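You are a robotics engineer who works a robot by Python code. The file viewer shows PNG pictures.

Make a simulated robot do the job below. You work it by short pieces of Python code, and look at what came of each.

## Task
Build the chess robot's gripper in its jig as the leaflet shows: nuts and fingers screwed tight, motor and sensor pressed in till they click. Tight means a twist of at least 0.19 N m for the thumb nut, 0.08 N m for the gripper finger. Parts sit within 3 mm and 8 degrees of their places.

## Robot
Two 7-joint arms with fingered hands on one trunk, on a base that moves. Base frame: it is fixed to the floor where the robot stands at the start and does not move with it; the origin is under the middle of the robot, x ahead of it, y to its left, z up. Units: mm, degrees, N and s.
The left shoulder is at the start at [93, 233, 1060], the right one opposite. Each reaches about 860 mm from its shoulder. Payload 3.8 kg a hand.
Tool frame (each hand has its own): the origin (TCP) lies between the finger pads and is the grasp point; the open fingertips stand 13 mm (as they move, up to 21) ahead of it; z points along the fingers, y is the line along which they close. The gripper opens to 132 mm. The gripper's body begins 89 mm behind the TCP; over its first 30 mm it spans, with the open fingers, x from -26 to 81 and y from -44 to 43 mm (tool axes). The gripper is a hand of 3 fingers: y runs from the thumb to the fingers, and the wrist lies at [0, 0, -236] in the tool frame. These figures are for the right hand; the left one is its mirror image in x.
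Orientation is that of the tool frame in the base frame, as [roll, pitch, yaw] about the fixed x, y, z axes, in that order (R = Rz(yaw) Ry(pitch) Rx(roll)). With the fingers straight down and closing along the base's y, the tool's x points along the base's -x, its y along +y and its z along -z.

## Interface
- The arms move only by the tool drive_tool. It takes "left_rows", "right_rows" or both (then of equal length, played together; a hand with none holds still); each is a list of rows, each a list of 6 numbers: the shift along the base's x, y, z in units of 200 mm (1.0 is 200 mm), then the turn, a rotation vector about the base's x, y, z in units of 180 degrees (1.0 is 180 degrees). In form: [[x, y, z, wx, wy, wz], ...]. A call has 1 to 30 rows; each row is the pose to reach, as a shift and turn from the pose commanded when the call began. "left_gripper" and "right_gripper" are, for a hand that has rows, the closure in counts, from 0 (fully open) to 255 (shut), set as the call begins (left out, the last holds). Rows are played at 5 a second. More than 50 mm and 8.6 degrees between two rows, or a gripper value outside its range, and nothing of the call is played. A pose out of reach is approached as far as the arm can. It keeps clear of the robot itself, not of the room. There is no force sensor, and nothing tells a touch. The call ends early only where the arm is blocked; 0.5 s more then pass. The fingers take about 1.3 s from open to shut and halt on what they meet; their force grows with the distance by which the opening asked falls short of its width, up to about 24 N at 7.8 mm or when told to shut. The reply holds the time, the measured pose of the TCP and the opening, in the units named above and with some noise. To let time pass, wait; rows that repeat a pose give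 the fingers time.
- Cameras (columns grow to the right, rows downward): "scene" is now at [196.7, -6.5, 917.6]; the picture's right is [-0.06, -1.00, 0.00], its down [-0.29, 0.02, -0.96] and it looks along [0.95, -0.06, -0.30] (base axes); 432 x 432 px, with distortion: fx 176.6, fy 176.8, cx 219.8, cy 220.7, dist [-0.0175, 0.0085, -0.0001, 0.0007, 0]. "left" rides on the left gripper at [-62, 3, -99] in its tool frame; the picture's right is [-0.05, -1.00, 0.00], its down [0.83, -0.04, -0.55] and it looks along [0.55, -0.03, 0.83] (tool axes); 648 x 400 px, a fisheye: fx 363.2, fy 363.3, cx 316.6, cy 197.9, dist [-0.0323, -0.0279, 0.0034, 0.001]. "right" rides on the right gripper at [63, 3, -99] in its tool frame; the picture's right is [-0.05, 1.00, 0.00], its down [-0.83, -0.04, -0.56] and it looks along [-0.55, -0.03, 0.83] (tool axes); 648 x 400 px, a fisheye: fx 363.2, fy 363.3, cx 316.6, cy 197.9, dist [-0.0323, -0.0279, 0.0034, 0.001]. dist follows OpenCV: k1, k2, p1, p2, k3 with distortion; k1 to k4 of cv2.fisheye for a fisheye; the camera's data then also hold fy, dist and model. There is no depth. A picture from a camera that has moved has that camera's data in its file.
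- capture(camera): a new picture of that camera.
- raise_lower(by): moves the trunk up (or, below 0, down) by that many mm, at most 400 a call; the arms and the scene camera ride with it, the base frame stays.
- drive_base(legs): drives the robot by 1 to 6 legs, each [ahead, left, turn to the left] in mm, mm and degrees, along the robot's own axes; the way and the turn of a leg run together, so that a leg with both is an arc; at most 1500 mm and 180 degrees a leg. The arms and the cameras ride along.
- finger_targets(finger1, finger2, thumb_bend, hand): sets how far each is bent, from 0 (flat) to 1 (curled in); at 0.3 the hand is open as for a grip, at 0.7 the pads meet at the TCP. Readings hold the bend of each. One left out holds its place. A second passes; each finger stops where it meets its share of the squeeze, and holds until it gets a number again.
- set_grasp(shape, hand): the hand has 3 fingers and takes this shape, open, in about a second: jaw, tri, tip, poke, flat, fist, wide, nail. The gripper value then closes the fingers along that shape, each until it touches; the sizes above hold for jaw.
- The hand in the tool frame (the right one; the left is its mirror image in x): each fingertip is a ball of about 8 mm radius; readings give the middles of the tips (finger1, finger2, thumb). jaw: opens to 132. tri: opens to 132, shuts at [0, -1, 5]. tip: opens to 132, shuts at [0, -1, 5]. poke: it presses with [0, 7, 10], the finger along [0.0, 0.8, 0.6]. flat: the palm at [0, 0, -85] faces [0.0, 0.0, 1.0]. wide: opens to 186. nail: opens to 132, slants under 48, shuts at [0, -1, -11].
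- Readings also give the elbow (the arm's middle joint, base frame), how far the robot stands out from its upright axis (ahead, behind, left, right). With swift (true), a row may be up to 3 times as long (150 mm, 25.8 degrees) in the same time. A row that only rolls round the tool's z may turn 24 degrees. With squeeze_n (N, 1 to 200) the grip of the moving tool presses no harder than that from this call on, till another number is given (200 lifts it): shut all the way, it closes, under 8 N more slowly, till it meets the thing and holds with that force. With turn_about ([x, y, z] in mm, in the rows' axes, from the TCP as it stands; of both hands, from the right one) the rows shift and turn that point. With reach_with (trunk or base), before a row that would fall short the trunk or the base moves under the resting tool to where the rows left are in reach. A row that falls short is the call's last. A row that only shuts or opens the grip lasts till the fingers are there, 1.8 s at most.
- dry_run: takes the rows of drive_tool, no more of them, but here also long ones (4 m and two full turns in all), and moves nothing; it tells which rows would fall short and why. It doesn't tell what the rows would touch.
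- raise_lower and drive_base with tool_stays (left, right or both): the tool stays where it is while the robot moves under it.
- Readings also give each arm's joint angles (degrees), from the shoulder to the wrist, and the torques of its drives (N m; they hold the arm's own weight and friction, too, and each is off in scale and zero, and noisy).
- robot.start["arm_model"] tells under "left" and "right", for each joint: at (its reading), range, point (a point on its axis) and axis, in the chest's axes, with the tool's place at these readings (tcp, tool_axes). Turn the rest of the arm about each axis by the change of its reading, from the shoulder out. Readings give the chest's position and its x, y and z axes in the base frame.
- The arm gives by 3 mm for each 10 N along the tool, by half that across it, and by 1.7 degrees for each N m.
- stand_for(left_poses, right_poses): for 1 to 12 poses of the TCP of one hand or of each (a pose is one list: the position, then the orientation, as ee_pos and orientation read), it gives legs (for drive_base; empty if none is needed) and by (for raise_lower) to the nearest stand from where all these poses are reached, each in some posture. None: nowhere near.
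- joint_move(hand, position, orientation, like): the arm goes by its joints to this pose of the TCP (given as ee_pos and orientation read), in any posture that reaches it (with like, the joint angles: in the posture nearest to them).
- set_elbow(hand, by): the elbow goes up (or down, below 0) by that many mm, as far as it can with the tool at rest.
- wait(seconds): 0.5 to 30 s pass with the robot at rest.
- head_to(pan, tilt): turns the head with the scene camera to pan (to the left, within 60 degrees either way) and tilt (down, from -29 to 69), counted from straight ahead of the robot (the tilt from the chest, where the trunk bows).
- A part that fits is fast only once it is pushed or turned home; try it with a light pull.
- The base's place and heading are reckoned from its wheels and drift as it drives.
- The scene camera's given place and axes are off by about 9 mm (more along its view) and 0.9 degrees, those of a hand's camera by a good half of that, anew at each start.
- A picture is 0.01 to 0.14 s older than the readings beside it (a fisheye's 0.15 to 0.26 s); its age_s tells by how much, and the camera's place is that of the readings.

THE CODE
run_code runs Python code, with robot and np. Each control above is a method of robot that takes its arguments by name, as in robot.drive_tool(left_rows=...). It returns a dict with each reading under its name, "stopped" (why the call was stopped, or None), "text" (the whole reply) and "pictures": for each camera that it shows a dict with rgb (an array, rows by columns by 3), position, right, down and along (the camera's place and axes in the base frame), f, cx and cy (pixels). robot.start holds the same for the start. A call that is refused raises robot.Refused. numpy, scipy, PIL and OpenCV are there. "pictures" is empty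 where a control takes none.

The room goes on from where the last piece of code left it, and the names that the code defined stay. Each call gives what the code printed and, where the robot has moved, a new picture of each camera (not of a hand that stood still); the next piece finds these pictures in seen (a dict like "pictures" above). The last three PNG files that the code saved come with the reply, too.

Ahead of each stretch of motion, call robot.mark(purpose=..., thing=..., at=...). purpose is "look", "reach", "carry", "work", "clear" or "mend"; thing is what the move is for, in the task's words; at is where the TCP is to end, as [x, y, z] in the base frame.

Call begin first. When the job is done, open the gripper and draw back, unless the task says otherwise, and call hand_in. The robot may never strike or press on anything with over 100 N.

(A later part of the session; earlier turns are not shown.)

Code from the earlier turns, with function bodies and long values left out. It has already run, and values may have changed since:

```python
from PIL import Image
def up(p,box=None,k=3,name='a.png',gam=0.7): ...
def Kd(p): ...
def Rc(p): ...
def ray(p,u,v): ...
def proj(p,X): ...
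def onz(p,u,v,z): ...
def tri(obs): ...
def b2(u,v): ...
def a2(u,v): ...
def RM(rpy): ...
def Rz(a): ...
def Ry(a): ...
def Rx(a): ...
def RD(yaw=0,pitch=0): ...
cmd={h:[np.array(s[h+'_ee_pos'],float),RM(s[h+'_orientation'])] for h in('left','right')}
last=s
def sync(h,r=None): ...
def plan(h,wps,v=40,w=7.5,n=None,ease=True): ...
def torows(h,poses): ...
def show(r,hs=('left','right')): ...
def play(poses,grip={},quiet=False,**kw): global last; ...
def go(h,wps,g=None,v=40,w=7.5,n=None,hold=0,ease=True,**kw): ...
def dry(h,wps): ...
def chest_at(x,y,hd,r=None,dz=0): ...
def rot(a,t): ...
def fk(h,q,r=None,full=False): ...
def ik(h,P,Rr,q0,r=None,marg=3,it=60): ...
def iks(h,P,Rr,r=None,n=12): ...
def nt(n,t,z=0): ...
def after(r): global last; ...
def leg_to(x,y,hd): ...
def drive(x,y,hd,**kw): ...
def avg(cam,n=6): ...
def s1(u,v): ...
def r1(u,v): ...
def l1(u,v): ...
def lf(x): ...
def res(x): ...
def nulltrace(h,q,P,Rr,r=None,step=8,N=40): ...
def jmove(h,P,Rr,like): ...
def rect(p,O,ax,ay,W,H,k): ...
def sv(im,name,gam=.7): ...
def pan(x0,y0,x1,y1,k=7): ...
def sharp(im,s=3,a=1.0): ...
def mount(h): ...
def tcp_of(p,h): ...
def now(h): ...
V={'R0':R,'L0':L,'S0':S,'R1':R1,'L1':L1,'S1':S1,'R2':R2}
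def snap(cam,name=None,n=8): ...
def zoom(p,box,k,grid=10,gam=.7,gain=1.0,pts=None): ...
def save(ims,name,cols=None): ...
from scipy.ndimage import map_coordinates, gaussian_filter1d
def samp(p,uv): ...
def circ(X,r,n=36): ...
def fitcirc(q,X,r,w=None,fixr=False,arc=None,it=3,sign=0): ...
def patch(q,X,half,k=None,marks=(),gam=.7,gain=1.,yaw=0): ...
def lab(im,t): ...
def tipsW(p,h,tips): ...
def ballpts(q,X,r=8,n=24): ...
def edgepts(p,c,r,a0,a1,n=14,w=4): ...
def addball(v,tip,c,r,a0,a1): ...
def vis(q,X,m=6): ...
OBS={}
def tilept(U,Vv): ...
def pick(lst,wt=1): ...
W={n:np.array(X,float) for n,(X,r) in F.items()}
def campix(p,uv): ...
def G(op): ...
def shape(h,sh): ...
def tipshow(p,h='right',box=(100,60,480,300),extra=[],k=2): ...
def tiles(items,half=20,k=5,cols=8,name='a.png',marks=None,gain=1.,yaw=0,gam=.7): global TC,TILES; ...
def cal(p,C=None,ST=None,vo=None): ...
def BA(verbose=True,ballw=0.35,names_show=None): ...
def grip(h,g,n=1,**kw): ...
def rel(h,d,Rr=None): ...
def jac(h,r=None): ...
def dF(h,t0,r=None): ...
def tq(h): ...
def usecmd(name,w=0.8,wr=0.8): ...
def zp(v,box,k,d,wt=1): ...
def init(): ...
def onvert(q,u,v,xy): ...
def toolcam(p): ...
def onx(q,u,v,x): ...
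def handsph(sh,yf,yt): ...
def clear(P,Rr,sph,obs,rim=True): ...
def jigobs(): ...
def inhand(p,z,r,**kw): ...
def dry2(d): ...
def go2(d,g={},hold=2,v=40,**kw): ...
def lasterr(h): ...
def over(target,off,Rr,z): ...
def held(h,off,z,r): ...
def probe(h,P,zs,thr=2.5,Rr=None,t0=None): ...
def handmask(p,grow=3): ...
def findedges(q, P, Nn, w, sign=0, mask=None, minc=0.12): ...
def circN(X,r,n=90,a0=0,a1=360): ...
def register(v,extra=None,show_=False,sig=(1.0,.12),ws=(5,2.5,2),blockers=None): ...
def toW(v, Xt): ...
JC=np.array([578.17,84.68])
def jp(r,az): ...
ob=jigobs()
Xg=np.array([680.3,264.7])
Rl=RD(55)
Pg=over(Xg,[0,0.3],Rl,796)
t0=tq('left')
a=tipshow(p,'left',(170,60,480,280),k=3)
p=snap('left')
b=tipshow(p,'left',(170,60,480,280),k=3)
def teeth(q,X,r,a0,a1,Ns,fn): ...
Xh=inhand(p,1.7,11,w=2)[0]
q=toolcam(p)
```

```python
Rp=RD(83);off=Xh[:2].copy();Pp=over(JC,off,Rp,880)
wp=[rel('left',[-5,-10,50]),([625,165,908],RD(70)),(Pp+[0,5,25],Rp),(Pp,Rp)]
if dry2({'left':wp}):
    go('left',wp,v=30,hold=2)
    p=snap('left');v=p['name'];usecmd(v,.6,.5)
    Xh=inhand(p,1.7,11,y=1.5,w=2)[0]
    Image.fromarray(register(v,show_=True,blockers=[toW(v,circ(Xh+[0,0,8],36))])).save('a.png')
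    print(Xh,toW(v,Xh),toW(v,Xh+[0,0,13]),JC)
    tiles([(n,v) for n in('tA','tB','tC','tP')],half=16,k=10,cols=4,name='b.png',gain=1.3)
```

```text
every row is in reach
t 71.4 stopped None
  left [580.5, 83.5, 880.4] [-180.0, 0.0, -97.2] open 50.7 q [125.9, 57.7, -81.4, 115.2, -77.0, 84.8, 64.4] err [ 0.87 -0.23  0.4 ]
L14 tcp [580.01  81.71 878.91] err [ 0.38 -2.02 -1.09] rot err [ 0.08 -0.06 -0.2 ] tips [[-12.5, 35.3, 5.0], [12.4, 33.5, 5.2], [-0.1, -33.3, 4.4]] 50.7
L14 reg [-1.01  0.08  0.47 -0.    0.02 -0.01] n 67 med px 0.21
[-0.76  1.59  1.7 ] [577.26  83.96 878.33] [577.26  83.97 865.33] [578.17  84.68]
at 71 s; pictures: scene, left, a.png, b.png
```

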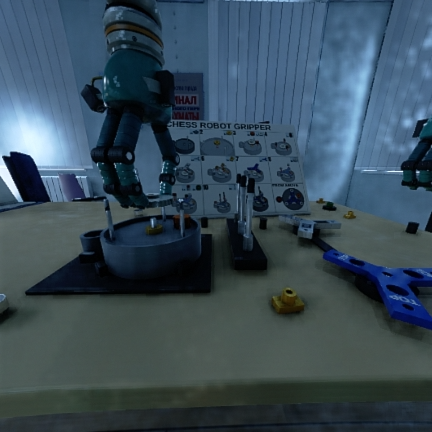

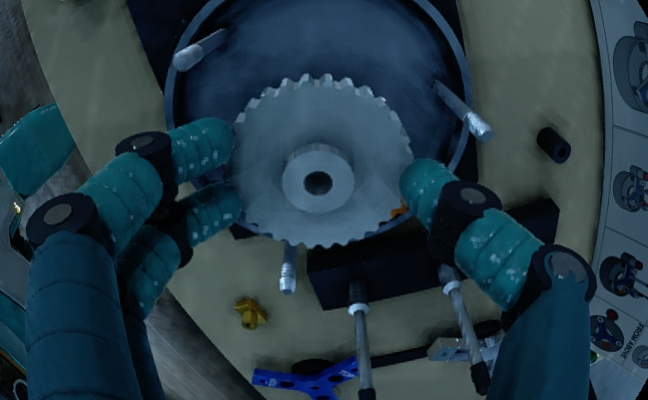

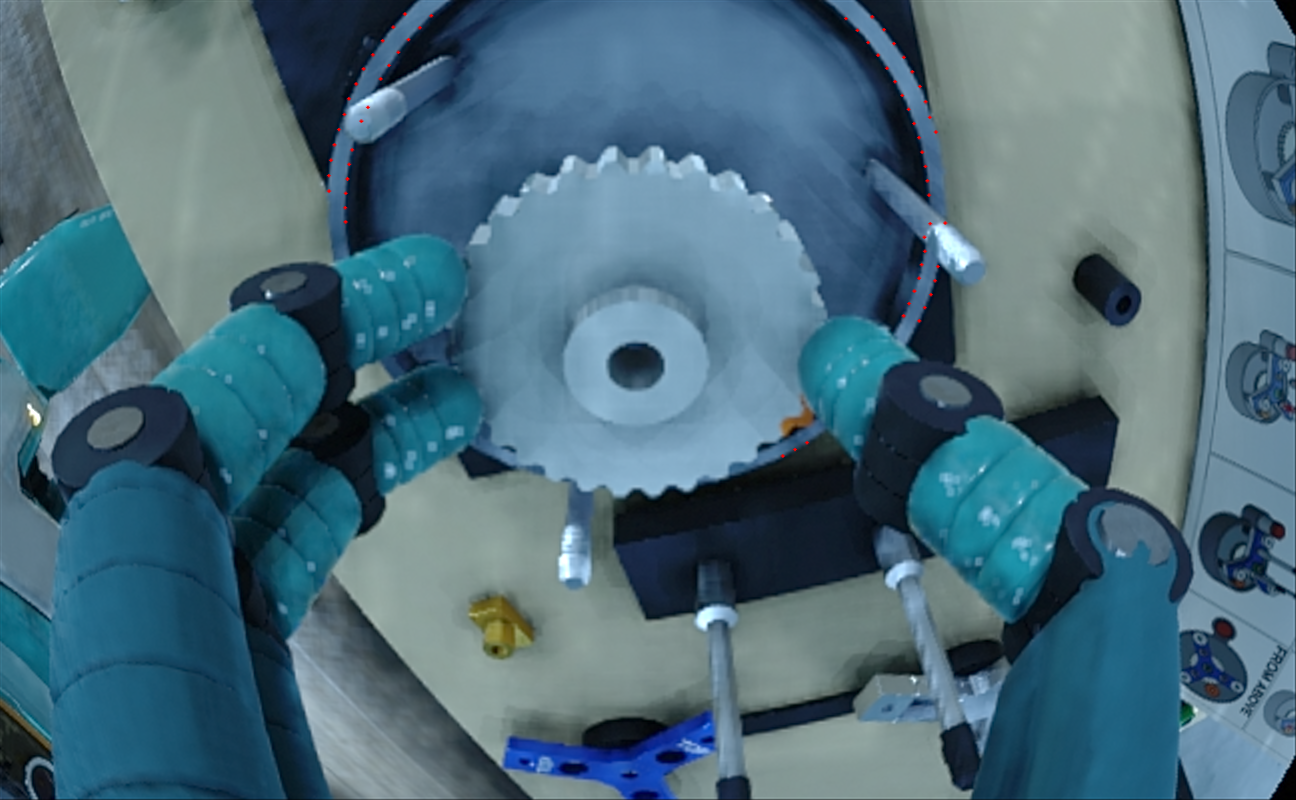

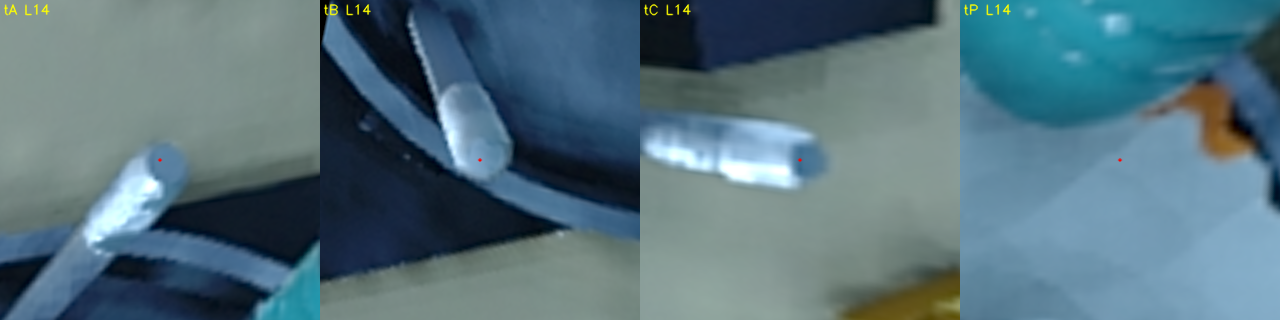

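```python
for n,a in(('tA',0),('tB',120),('tC',240)): print(n,W[n],jp(54.5,a))
Pp=cmd['left'][0]+[0.9,0.7,0]
go('left',[([Pp[0],Pp[1],860],None)],v=8,quiet=True,hold=1);t0=tq('left')
p=snap('left');v=p['name'];usecmd(v,.6,.5);register(v,blockers=[toW(v,circ(Xh+[0,0,8],36))]);Xw=toW(v,Xh+[0,0,13]);print(Xw)
Pp[:2]+=np.clip(JC-Xw[:2],-1,1)*.8
ok=probe('left',Pp,[856,853.5,851],t0=t0)
p=snap('left');X2,r_,e=inhand(p,1.7,11,y=1.5,w=2);print(X2,r_,Xh)
save(zoom(p,(200,50,460,280),4,10,gain=1.3),'b.png')
```

```text
tA [631.54  96.6  875.8 ] [631.46  96.1 ]
tB [541.57 125.44 875.68] [541.63 125.12]
tC [561.26  33.35 875.32] [561.42  32.82]
L15 tcp [580.12  84.91 858.94] err [-0.41  0.48 -1.06] rot err [-0.04  0.01 -0.18] tips [[-12.5, 35.3, 5.0], [12.4, 33.5, 5.2], [-0.1, -33.3, 4.4]] 50.7
L15 reg [-0.35 -1.11  1.67 -0.02  0.01 -0.  ] n 101 med px 0.23
[578.51  84.41 846.57]
z 856 F 0.2 read [-0.46  0.56 -0.1 ] cam [ 0.65 -0.04  0.38]
z 853.5 F 0.8 read [-0.16 -0.14 -0.1 ] cam [ 0.27 -1.45 -0.63]
z 851 F 0.7 read [-0.26  0.36  0.2 ] cam [ 0.11 -1.05  0.59]
L16 tcp [580.37  83.59 851.59] err [ 0.11 -1.05  0.59] rot err [ 0.01  0.03 -0.1 ] tips [[-12.5, 35.3, 5.0], [12.4, 33.5, 5.2], [-0.1, -33.3, 4.4]] 50.7
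[-0.8   1.57  1.7 ] 10.995316881477434 [-0.76  1.59  1.7 ]
at 74 s; pictures: scene, left, b.png
```

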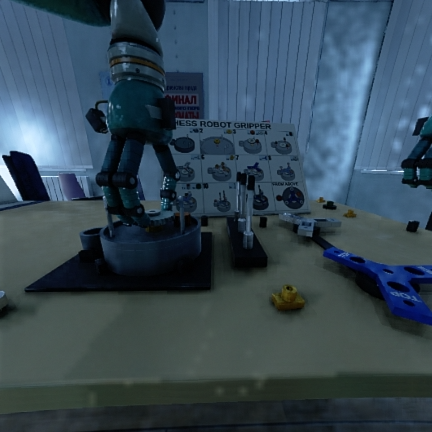

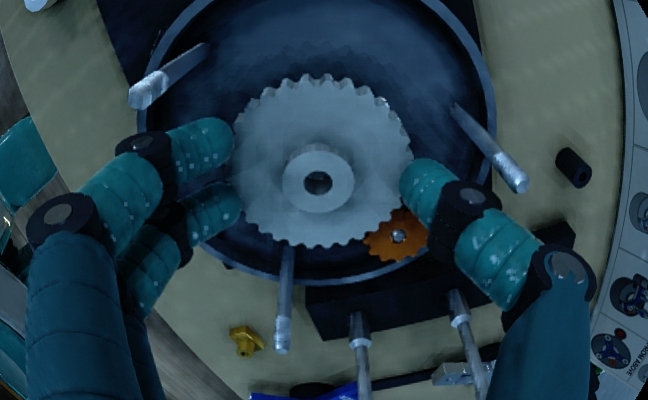

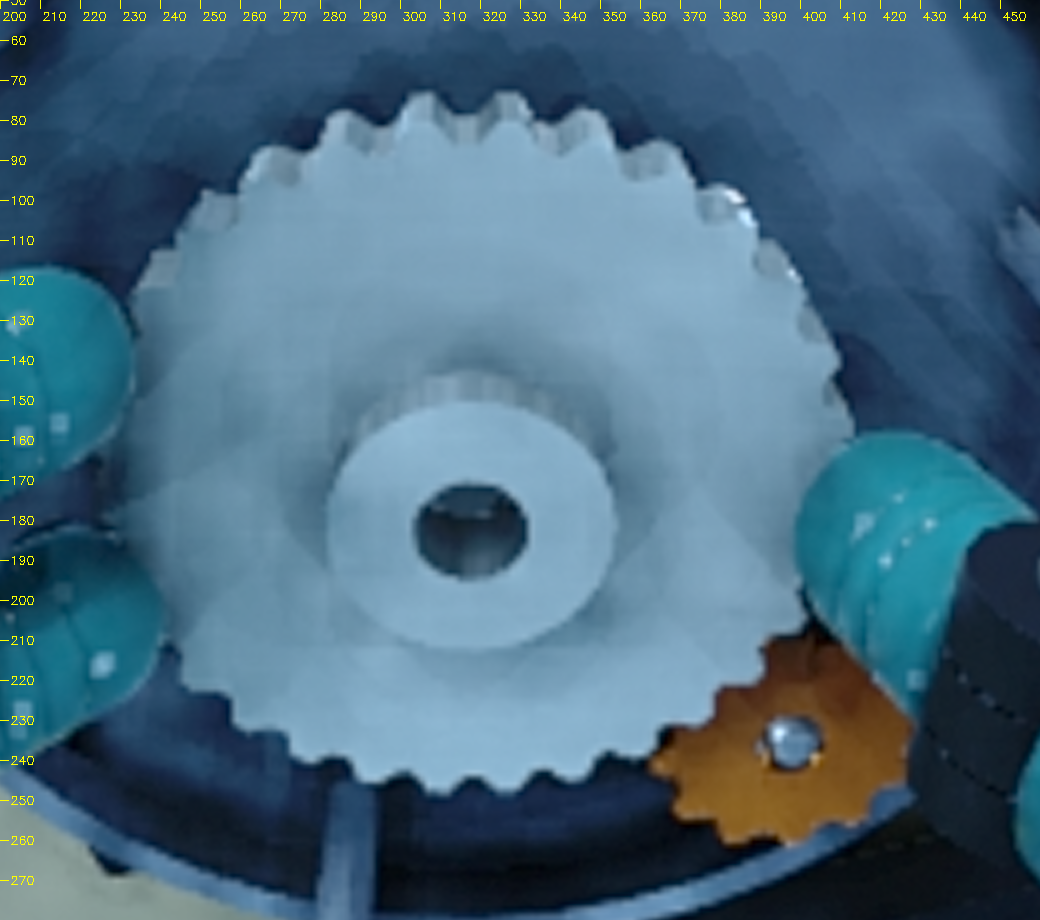

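```python
go('left',[([Pp[0],Pp[1],845],None)],v=4,quiet=True);print(dF('left',t0))
robot.mark(purpose='clear',thing='white gear',at=[580,84,905])
grip('left',G(64),quiet=True,squeeze_n=200);print(last['left_fingertips'])
go('left',[rel('left',[0,0,62])],v=25,hold=2)
p=snap('left');v=p['name'];usecmd(v,.6,.5);register(v)
for u in('L9','L16'): usecmd(u,.6,.5);register(u,blockers=[toW(u,circ([0,1.5,10],36 if u=='L16' else 22))])
print(fitcirc(cal(p),[*JC,842.8],11,w=2))
save(zoom(V['L7'],(480,30,648,330),5,20,gain=1.2),'a.png');save(zoom(V['S7'],(225,165,275,275),10,10,gain=1.4),'b.png');save(zoom(V['L2'],(430,0,600,180),6,20,gain=1.2),'c.png')
```

```text
0.3790198435511323
[[-11.7, 39.8, 5.0], [12.0, 39.7, 5.3], [0.0, -40.8, 4.7]]
t 77.5 stopped None
  left [580.1, 83.5, 906.7] [-180.0, 0.0, -97.2] open 64.5 q [129.5, 58.6, -80.3, 113.9, -73.2, 87.1, 63.2] err [-0.16 -1.14 -0.3 ]
L17 tcp [580.47  82.51 906.79] err [ 0.21 -2.14 -0.21] rot err [ 0.01  0.05 -0.17] tips [[-11.7, 39.8, 5.0], [12.0, 39.7, 5.3], [0.0, -40.8, 4.7]] 64.5
L17 reg [-0.42  0.12  0.03 -0.01 -0.   -0.01] n 148 med px 0.01
L9 reg [-0.97  0.01  2.2   0.03 -0.04 -0.  ] n 101 med px 0.24
L16 reg [-0.43  0.11  1.47  0.02 -0.   -0.01] n 100 med px 0.25
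(array([578.17,  84.97, 842.8 ]), np.float64(11.043285574430215), np.float64(0.06064731239251614))
at 78 s; pictures: scene, left, a.png, b.png, c.png
```

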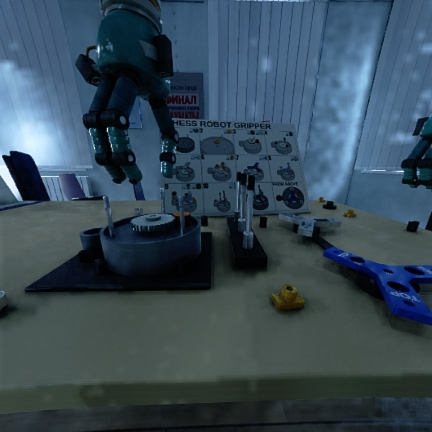

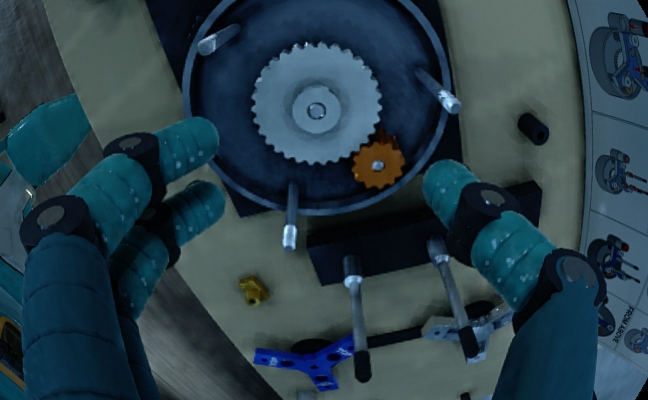

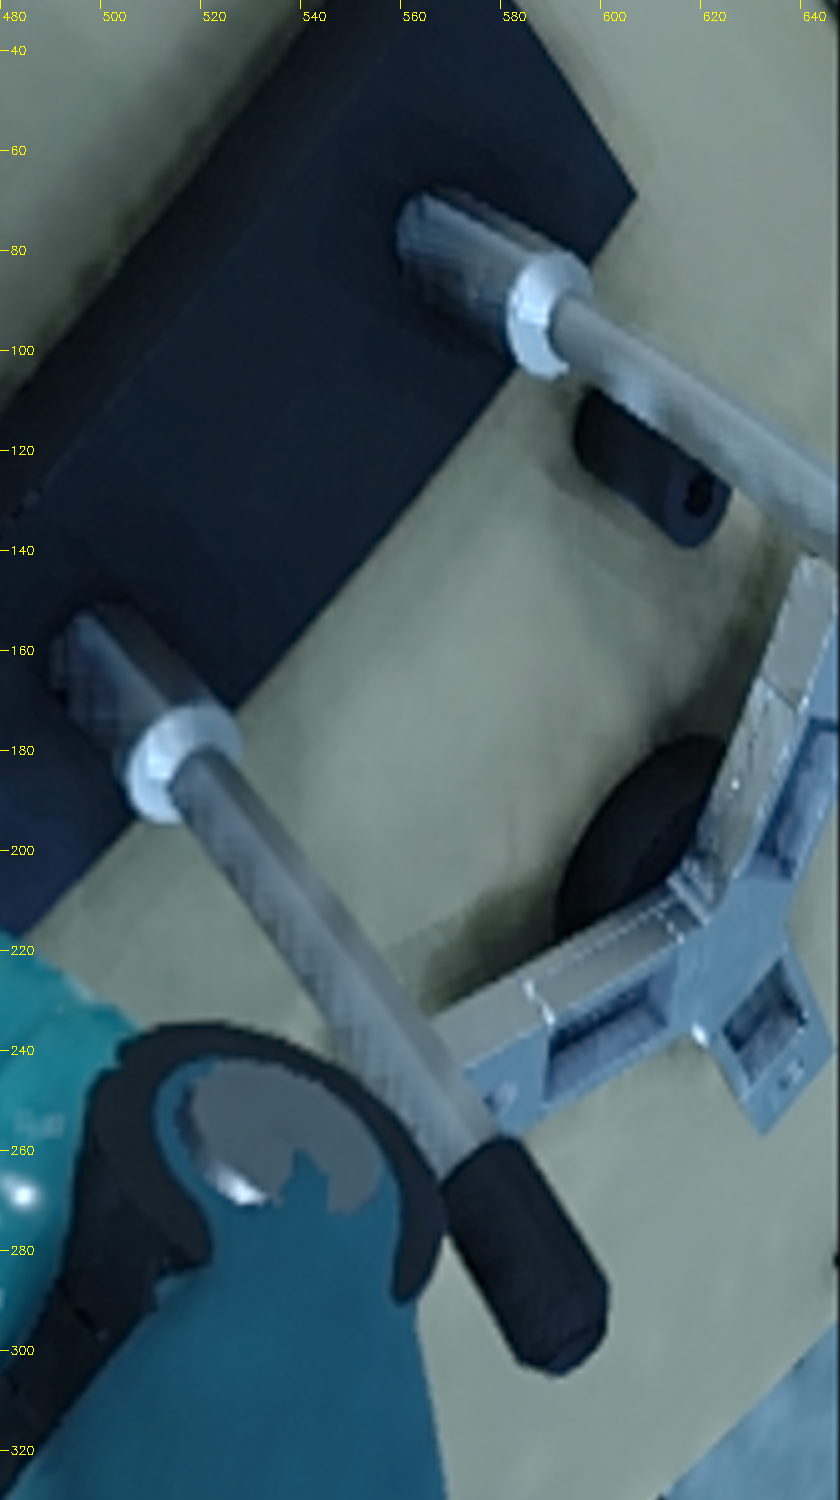

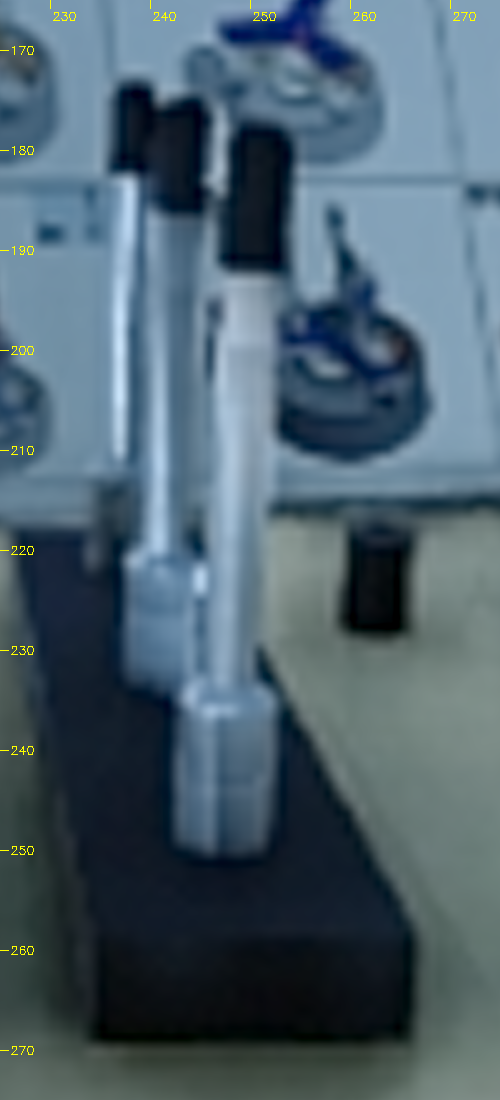

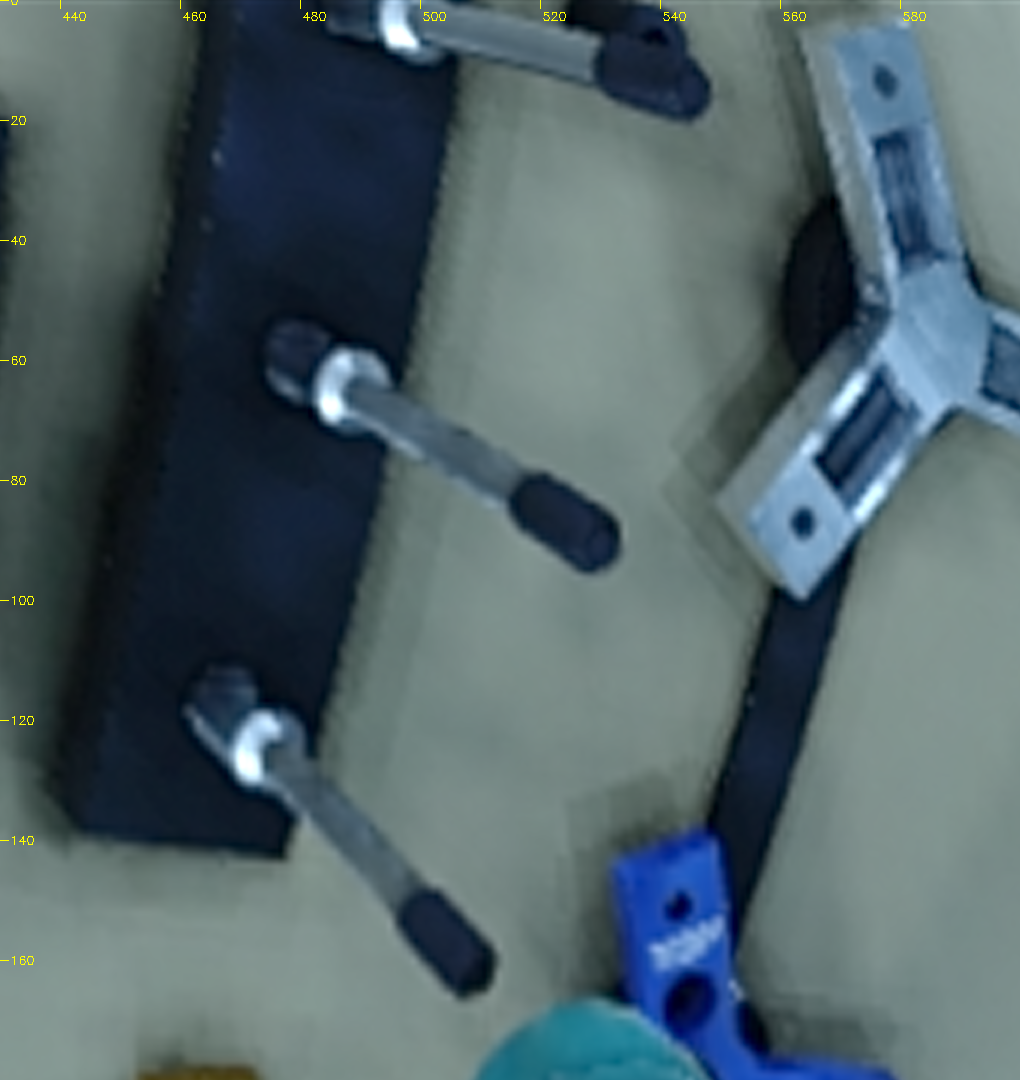

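```python
zp('L2',(430,0),6,{'f1':(473,970),'f2':(596,545),'f3':(690,97)},.6)
zp('S7',(225,165),10,{'f1':(261,124),'f2':(183,98),'f3':(135,82)},.7)
zp('L7',(480,30),5,{'f2':(568,1348),'sp2':(700,495)},.6)
OBS[('f1','L17')]=(np.array([363,379.5]),.4);OBS[('f2','L17')]=(np.array([473,355]),.3)
init()
def tripts(n):
    ob=[(cal(V[v]),*OBS[(m,v)][0]) for m,v in OBS if m==n];return tri(ob)
for n in('f1','f2','f3','sp2'): W[n],e=tripts(n);print(n,W[n],e)
qs=cal(V['S7'])
print([onvert(qs,225+u/10,165+v/10,W['f1'])[2] for u,v in((255,272),(230,690),(225,850))])
print(onz(qs,225+9.5,165+93,795),onz(qs,225+41.3,165+93,795),onz(qs,225+9.2,165+104,780),onz(cal(V['L7']),480+637/5,30+195/5,795))
OBT={n:(W[n][0],W[n][1],7,W[n][2]) for n in('f1','f2','f3')}
gc=(W['gA']+W['gB']+W['gC'])/3;print('guide centre',gc,[np.degrees(np.arctan2(*(W[n]-gc)[1::-1])) for n in('gA','gB','gC')],[np.linalg.norm(W[n]-gc) for n in('gA','gB','gC')])
for n in('gA','gB','gC'):
    for u in np.linspace(0,1.1,8): P=gc+(W[n]-gc)*u;OBT[n+str(u)]=(P[0],P[1],13,806)
def withbody(sph,h):
    sg=1 if h=='right' else -1
    b=[[0,y,-110,28] for y in(-18,0,18)]+[[sg*65,3,-105,24],[sg*45,3,-120,20],[0,0,-150,45]]
    return np.vstack([sph,b])
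for n,h in(('sp2','right'),('sp3','left')):
    print(n,[(yaw,)+clear([*W[n][:2],801],RD(yaw),withbody(handsph('tri',22,23),h),OBT,rim=False) for yaw in range(-60,150,15)])
ob=jigobs();ob['tP']=(*W['tP'][:2],13.4,840);ob['gear']=(*JC,31.4,838);ob['hub']=(*JC,11,843);ob.update({k:OBT[k] for k in('f1','f2','f3')})
for n,a,h in(('tA',0,'right'),('tB',120,'left'),('tC',240,'right')):
    o2={k:v for k,v in ob.items() if k!=n}
    print(n,[(yaw,)+clear([*jp(54.5,a),845],RD(yaw),withbody(handsph('tri',18,22),h),o2) for yaw in range(-45,150,15)])
```

```text
f1 [595.38 -51.91 900.79] [0.8, 0.5, 0.5]
f2 [658.69 -38.34 901.19] [0.4, 0.3, 0.5, 0.5]
f3 [721.34 -25.72 901.22] [0.0, 0.0]
sp2 [746.11 -82.12 802.5 ] [0.4, 0.2, 0.2, 0.7]
[np.float64(881.8355241195059), np.float64(821.6295160234422), np.float64(796.1434657155249)]
[569.99 -36.32 795.  ] [578.25 -79.31 795.  ] [566.41 -36.75 780.  ] [758.08 -43.98 795.  ]
guide centre [ 729.99 -170.69  806.12] [np.float64(-78.05549715171864), np.float64(41.89146535456671), np.float64(161.86584740131966)] [np.float64(54.18645235392403), np.float64(54.129771293122275), np.float64(54.201451957156934)]
sp2 [(-60, -19.2, 'f3'), (-45, -9.4, 'f3'), (-30, 3.2, 'f2'), (-15, 4.4, 'f2'), (0, -2.6, 'f3'), (15, -4.7, 'f3'), (30, -3.6, 'f3'), (45, -3.9, 'f3'), (60, 6.5, 'f3'), (75, 18.1, 'f3'), (90, 22.8, 'f3'), (105, 27.4, 'f3'), (120, 27.1, 'gB0.9428571428571431'), (135, 19.0, 'gB0.6285714285714287')]
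sp3 [(-60, 17.4, 'f3'), (-45, 28.8, 'f3'), (-30, 17.1, 'f3'), (-15, 8.3, 'f3'), (0, 7.5, 'f3'), (15, 15.3, 'f3'), (30, 27.3, 'f3'), (45, 32.0, 'f3'), (60, 36.4, 'f3'), (75, 40.1, 'f3'), (90, 40.1, 'f3'), (105, 37.2, 'f3'), (120, 31.3, 'f3'), (135, 19.3, 'f3')]
tA [(-45, -2.1, 'gear'), (-30, 2.2, 'rim'), (-15, 3.6, 'rim'), (0, 2.6, 'rim'), (15, 2.0, 'rim'), (30, 0.7, 'gear'), (45, -3.3, 'gear'), (60, -5.3, 'gear'), (75, -5.4, 'gear'), (90, -3.6, 'gear'), (105, -2.2, 'gear'), (120, -4.6, 'gear'), (135, -5.5, 'gear')]
tB [(-45, 2.1, 'rim'), (-30, 3.0, 'rim'), (-15, 3.3, 'rim'), (0, 0.7, 'gear'), (15, -3.5, 'gear'), (30, -5.8, 'gear'), (45, -6.2, 'gear'), (60, -5.2, 'gear'), (75, -2.1, 'gear'), (90, 2.2, 'rim'), (105, 3.7, 'rim'), (120, 2.6, 'rim'), (135, 2.0, 'rim')]
tC [(-45, -5.4, 'gear'), (-30, -3.6, 'gear'), (-15, -2.2, 'gear'), (0, -4.6, 'gear'), (15, -5.5, 'gear'), (30, -4.8, 'gear'), (45, -1.9, 'gear'), (60, 1.6, 'rim'), (75, 2.1, 'rim'), (90, 3.0, 'rim'), (105, 3.2, 'rim'), (120, 0.7, 'gear'), (135, -3.5, 'gear')]
at 78 s; pictures: none, as the robot has not moved
```

```python
robot.mark(purpose='reach',thing='spacers',at=[729.6,49.8,801])
shape('right','tri')
Rl=RD(90);Rr=RD(20);Pl=over(W['sp3'],[0,2.5],Rl,801);Pr=over(W['sp1'],[0,2.5],Rr,801)
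d={'left':[([660,75,912],RD(87)),(Pl+[0,0,60],Rl),(Pl,Rl)],'right':[(Pr+[0,0,40],Rr),(Pr,Rr)]}
if dry2(d):
    ps={'left':plan('left',d['left'],v=22)};ps['right']=plan('right',d['right'],n=len(ps['left']))
    play({h:v+[v[-1]]*2 for h,v in ps.items()},{'left':G(30),'right':G(30)})
    ims=[]
    for h in('left','right'):
        p=snap(h);usecmd(p['name'],.6,.5);print(inhand(p,-1.3,8,y=2.5,w=2),inhand(p,-1.3,3.3,y=2.5,w=2));ims.append(tipshow(p,h,(200,100,440,280),k=4))
    save(ims,'a.png')
```

```text
every row is in reach
t 81.7 stopped None
  left [732.2, 50.0, 801.2] [179.9, 0.1, -90.3] open 29.7 q [120.9, 35.3, -86.6, 72.7, -81.9, 81.6, 49.6] err [0.05 0.19 0.2 ]
  right [778.3, -399.4, 800.4] [180.0, -0.1, -160.0] open 30.5 q [94.1, 92.4, -71.2, 91.0, 98.1, -79.9, -75.6] err [-1.21  0.01 -0.6 ]
L18 tcp [731.68  49.23 800.84] err [-0.48 -0.58 -0.16] rot err [ 0.14  0.16 -0.31] tips [[-12.5, 21.4, 4.7], [11.5, 22.8, 5.6], [0.5, -23.8, 3.7]] 29.7
(array([-1.04,  1.52, -1.3 ]), np.float64(7.893837595180823), np.float64(0.05294794132027533)) (array([-1.  ,  1.55, -1.3 ]), np.float64(3.2383824838237323), np.float64(0.056566233813902356))
R18 tcp [ 777.67 -399.08  799.94] err [-1.84  0.33 -1.06] rot err [-0.    0.06 -0.06] tips [[11.5, 22.9, 4.6], [-12.0, 23.0, 5.2], [0.6, -24.5, 3.7]] 30.5
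(array([-1.27,  1.57, -1.3 ]), np.float64(7.958378074220841), np.float64(0.054462858872883164)) (array([-1.48,  1.61, -1.3 ]), np.float64(3.14809577085722), np.float64(0.09180038500768908))
at 82 s; pictures: scene, right, left, a.png
```

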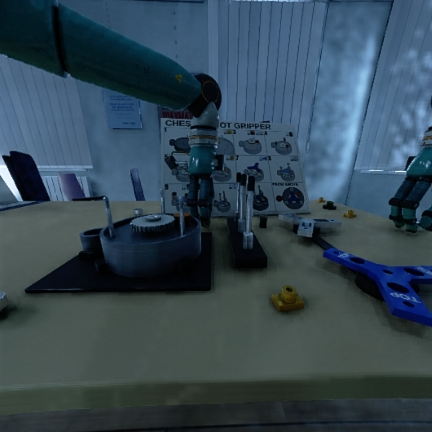

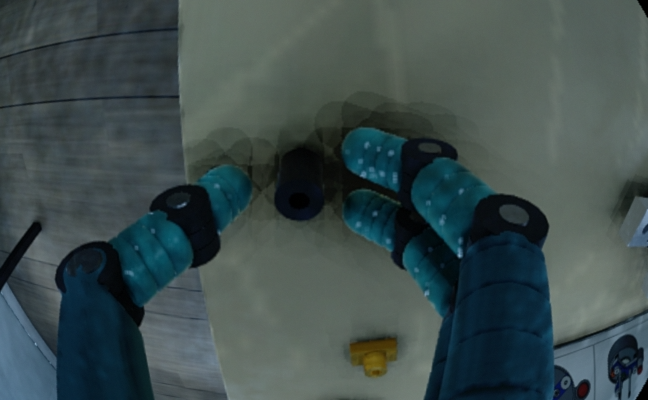

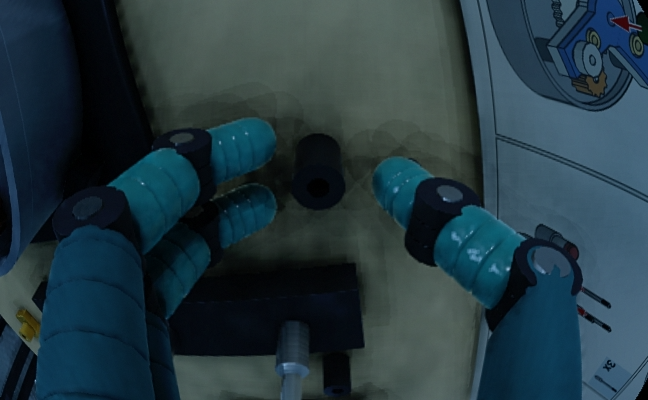

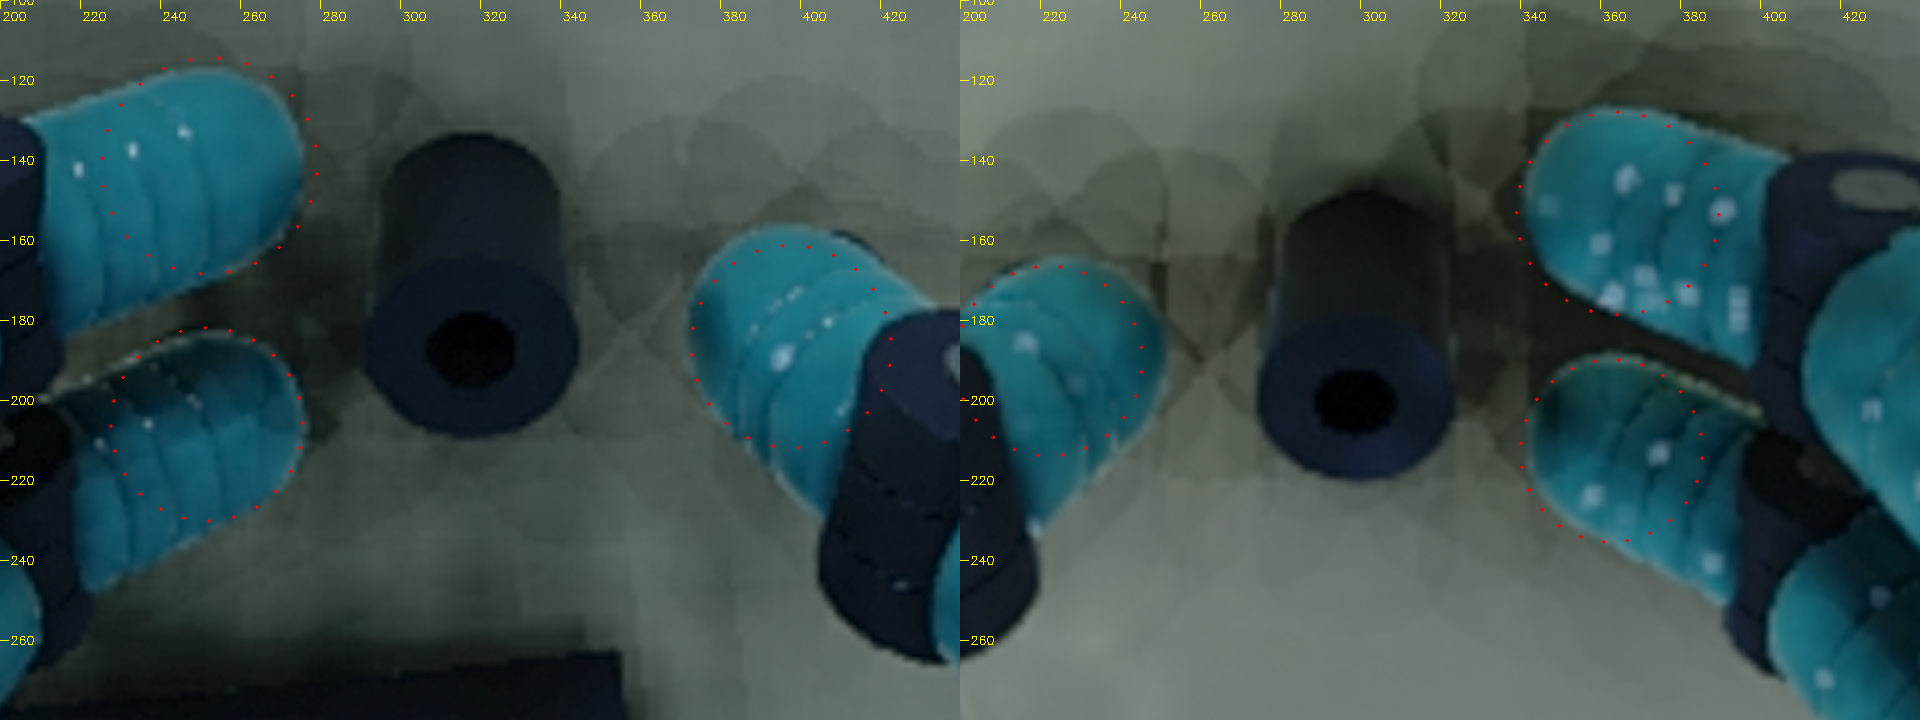

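```python
play({h:[tuple(cmd[h])]*2 for h in cmd},{'left':255,'right':255},squeeze_n=8)
def cyl(q,X,r,L,tilt=(0,0)):
    return proj(q,np.vstack([circ(X,r,28),circ(np.array(X)+[tilt[0],tilt[1],L],r,28)]))
ims=[]
for h in('left','right'):
    p=snap(h);X,r_,e=inhand(p,-1.3,8,y=2,w=2);print(X,r_,inhand(p,-1.3,3.3,x=X[0],y=X[1],w=1.2));ims.append(zoom(p,(250,110,380,240),7,10,gain=1.5,pts=cyl(toolcam(p),X,8,22)))
save(ims,'a.png')
```

```text
t 83.5 stopped None
  left [732.3, 50.2, 801.4] [179.9, 0.1, -90.3] open 5.9 q [120.9, 35.4, -86.5, 72.7, -81.9, 81.6, 49.6] err [0.15 0.39 0.4 ]
  right [778.4, -399.5, 800.8] [180.0, -0.1, -160.0] open 5.4 q [94.1, 92.4, -71.2, 91.0, 98.1, -79.9, -75.6] err [-1.11 -0.09 -0.2 ]
L19 tcp [731.73  49.42 801.05] err [-0.42 -0.39  0.05] rot err [ 0.14  0.14 -0.28] tips [[-12.4, 10.9, 4.9], [12.1, 10.3, 4.2], [0.5, -11.8, 4.1]] 5.9
[-0.32  3.13 -1.3 ] 7.959643572924494 (array([-0.19,  3.06, -1.3 ]), np.float64(3.258895999533509), np.float64(0.08341560146802851))
R19 tcp [ 777.71 -399.16  800.26] err [-1.8   0.25 -0.74] rot err [ 0.01  0.04 -0.06] tips [[12.4, 9.1, 4.9], [-12.5, 11.2, 5.0], [0.4, -13.2, 3.7]] 5.4
[-0.27  2.21 -1.3 ] 8.253903938911508 (array([-1.06,  2.1 , -1.3 ]), np.float64(3.19367851733575), np.float64(0.05612302454059577))
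at 84 s; pictures: scene, right, left, a.png
```

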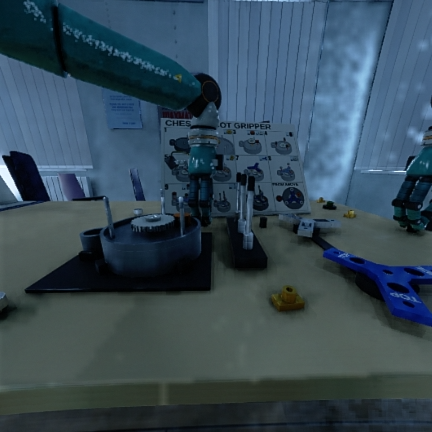

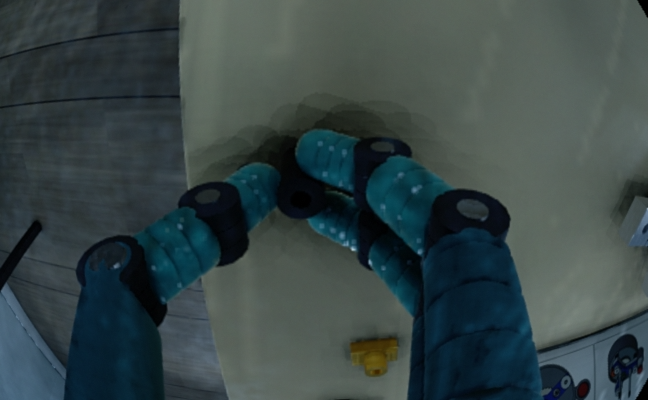

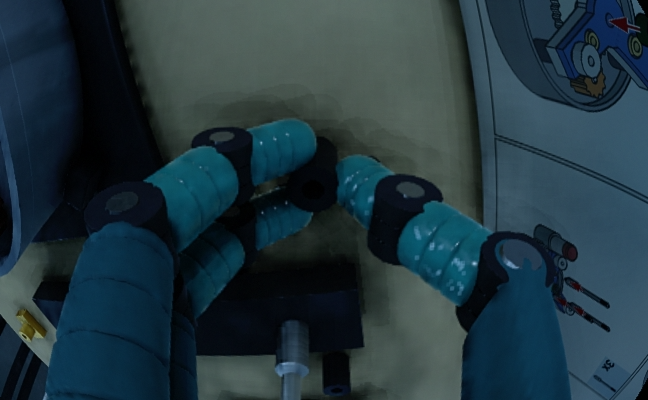

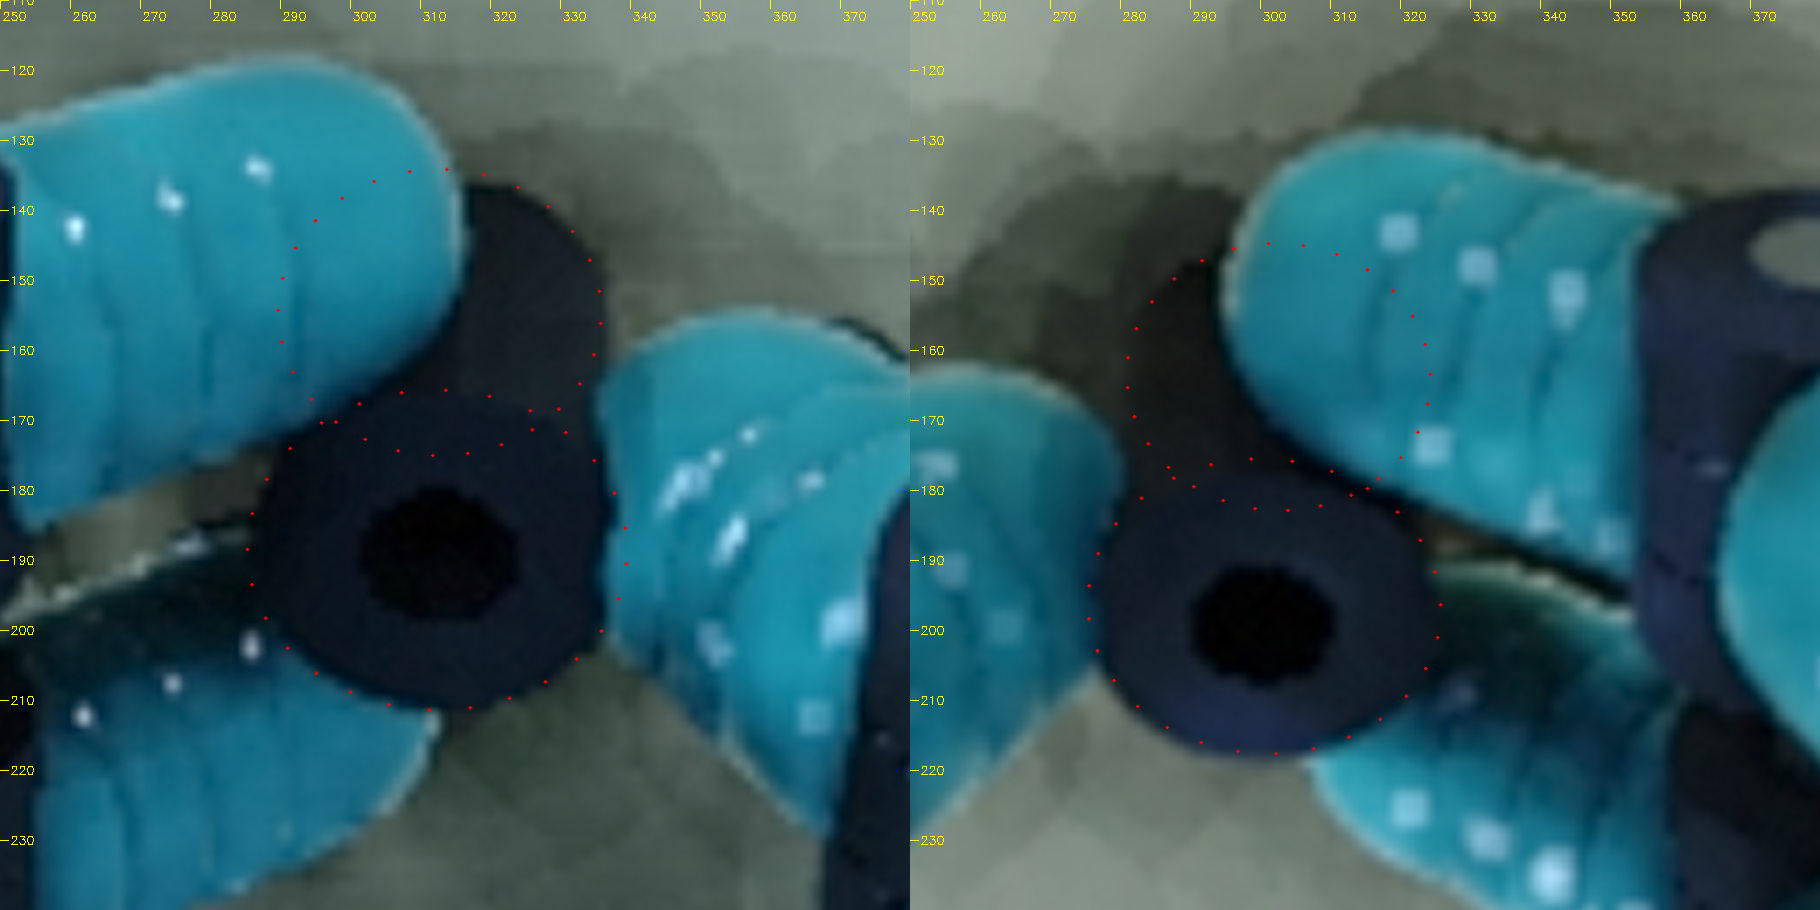

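```python
POST={n:np.r_[jp(54.5,a),875.7] for n,a in(('A',0),('B',120),('C',240))}
for n in 'ABC':W['t'+n]=POST[n].copy()
Rp=RD(105);Pp=over(POST['B'],[-.2,3.05],Rp,919)
d={'left':[rel('left',[0,0,50]),([715,65,915],RD(92)),([610,115,930],RD(100)),(Pp,Rp)],'right':[rel('right',[0,0,50]),([765,-330,925],RD(15)),([730,-200,945],RD(10))]}
def bottomfit(p,X,r,L,x0=None):
    # near arc of the lower edge of a held cylinder
    h=p['cam'];q=toolcam(p);arc=(-85,20) if h=='right' else (160,265)
    return fitcirc(q,[X[0],X[1],X[2]+L],r,arc=arc,fixr=True,w=1.2)
def spcheck(h,post,name='a.png',ztop=-1.3):
    p=snap(h);v=p['name'];usecmd(v,.6,.5)
    X,r_,e=inhand(p,ztop,3.25,x=-.5,y=2.6,w=1.8)
    register(v,blockers=[toW(v,np.vstack([circ(X,10),circ(X+[0,0,22],10)]))])
    B=bottomfit(p,X,8,22);print('top',X,r_,'bottom',B,'world',toW(v,X),toW(v,B[0]),'post',POST[post])
    q=cal(p)
    save([zoom(p,(250,90,380,230),6,10,gain=1.6,pts=np.vstack([cyl(toolcam(p),X,8,22)])),zoom(p,(250,90,380,230),6,10,gain=1.6,pts=np.vstack([proj(q,circ(POST[post],2.3,12)),proj(toolcam(p),circ(B[0],8,28))]))],name)
    return v,X,B[0]
if dry2(d):
    robot.mark(purpose='carry',thing='spacer',at=[*POST['B'][:2],845])
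    go2(d,v=30)
    v,X,B=spcheck('left','B')
```

```text
every row is in reach
t 86.7 stopped None
  left [543.9, 126.6, 918.5] [179.8, -0.1, -75.3] open 5.6 q [130.2, 68.8, -80.4, 122.6, -70.6, 86.7, 83.6] err [-0.73  0.89 -0.5 ]
  right [731.3, -199.5, 944.9] [179.8, 0.1, -169.7] open 4.9 q [116.7, 75.5, -66.6, 100.0, 103.1, -100.0, -34.2] err [ 1.3  0.5 -0.1]
L20 tcp [544.02 125.56 918.17] err [-0.61 -0.15 -0.83] rot err [-0.19  0.08 -0.27] tips [[-12.4, 10.9, 4.9], [12.1, 10.3, 4.2], [0.5, -11.8, 4.1]] 5.6
L20 reg [-0.93  0.04  0.4  -0.01  0.01 -0.01] n 109 med px 0.24
top [-0.17  3.16 -1.3 ] 3.236707150670318 bottom (array([ 0.15,  2.58, 20.7 ]), 8, np.float64(0.047895453242696465)) world [540.34 125.02 920.38] [540.95 124.83 898.38] post [541.63 125.12 875.7 ]
at 87 s; pictures: scene, right, left, a.png
```

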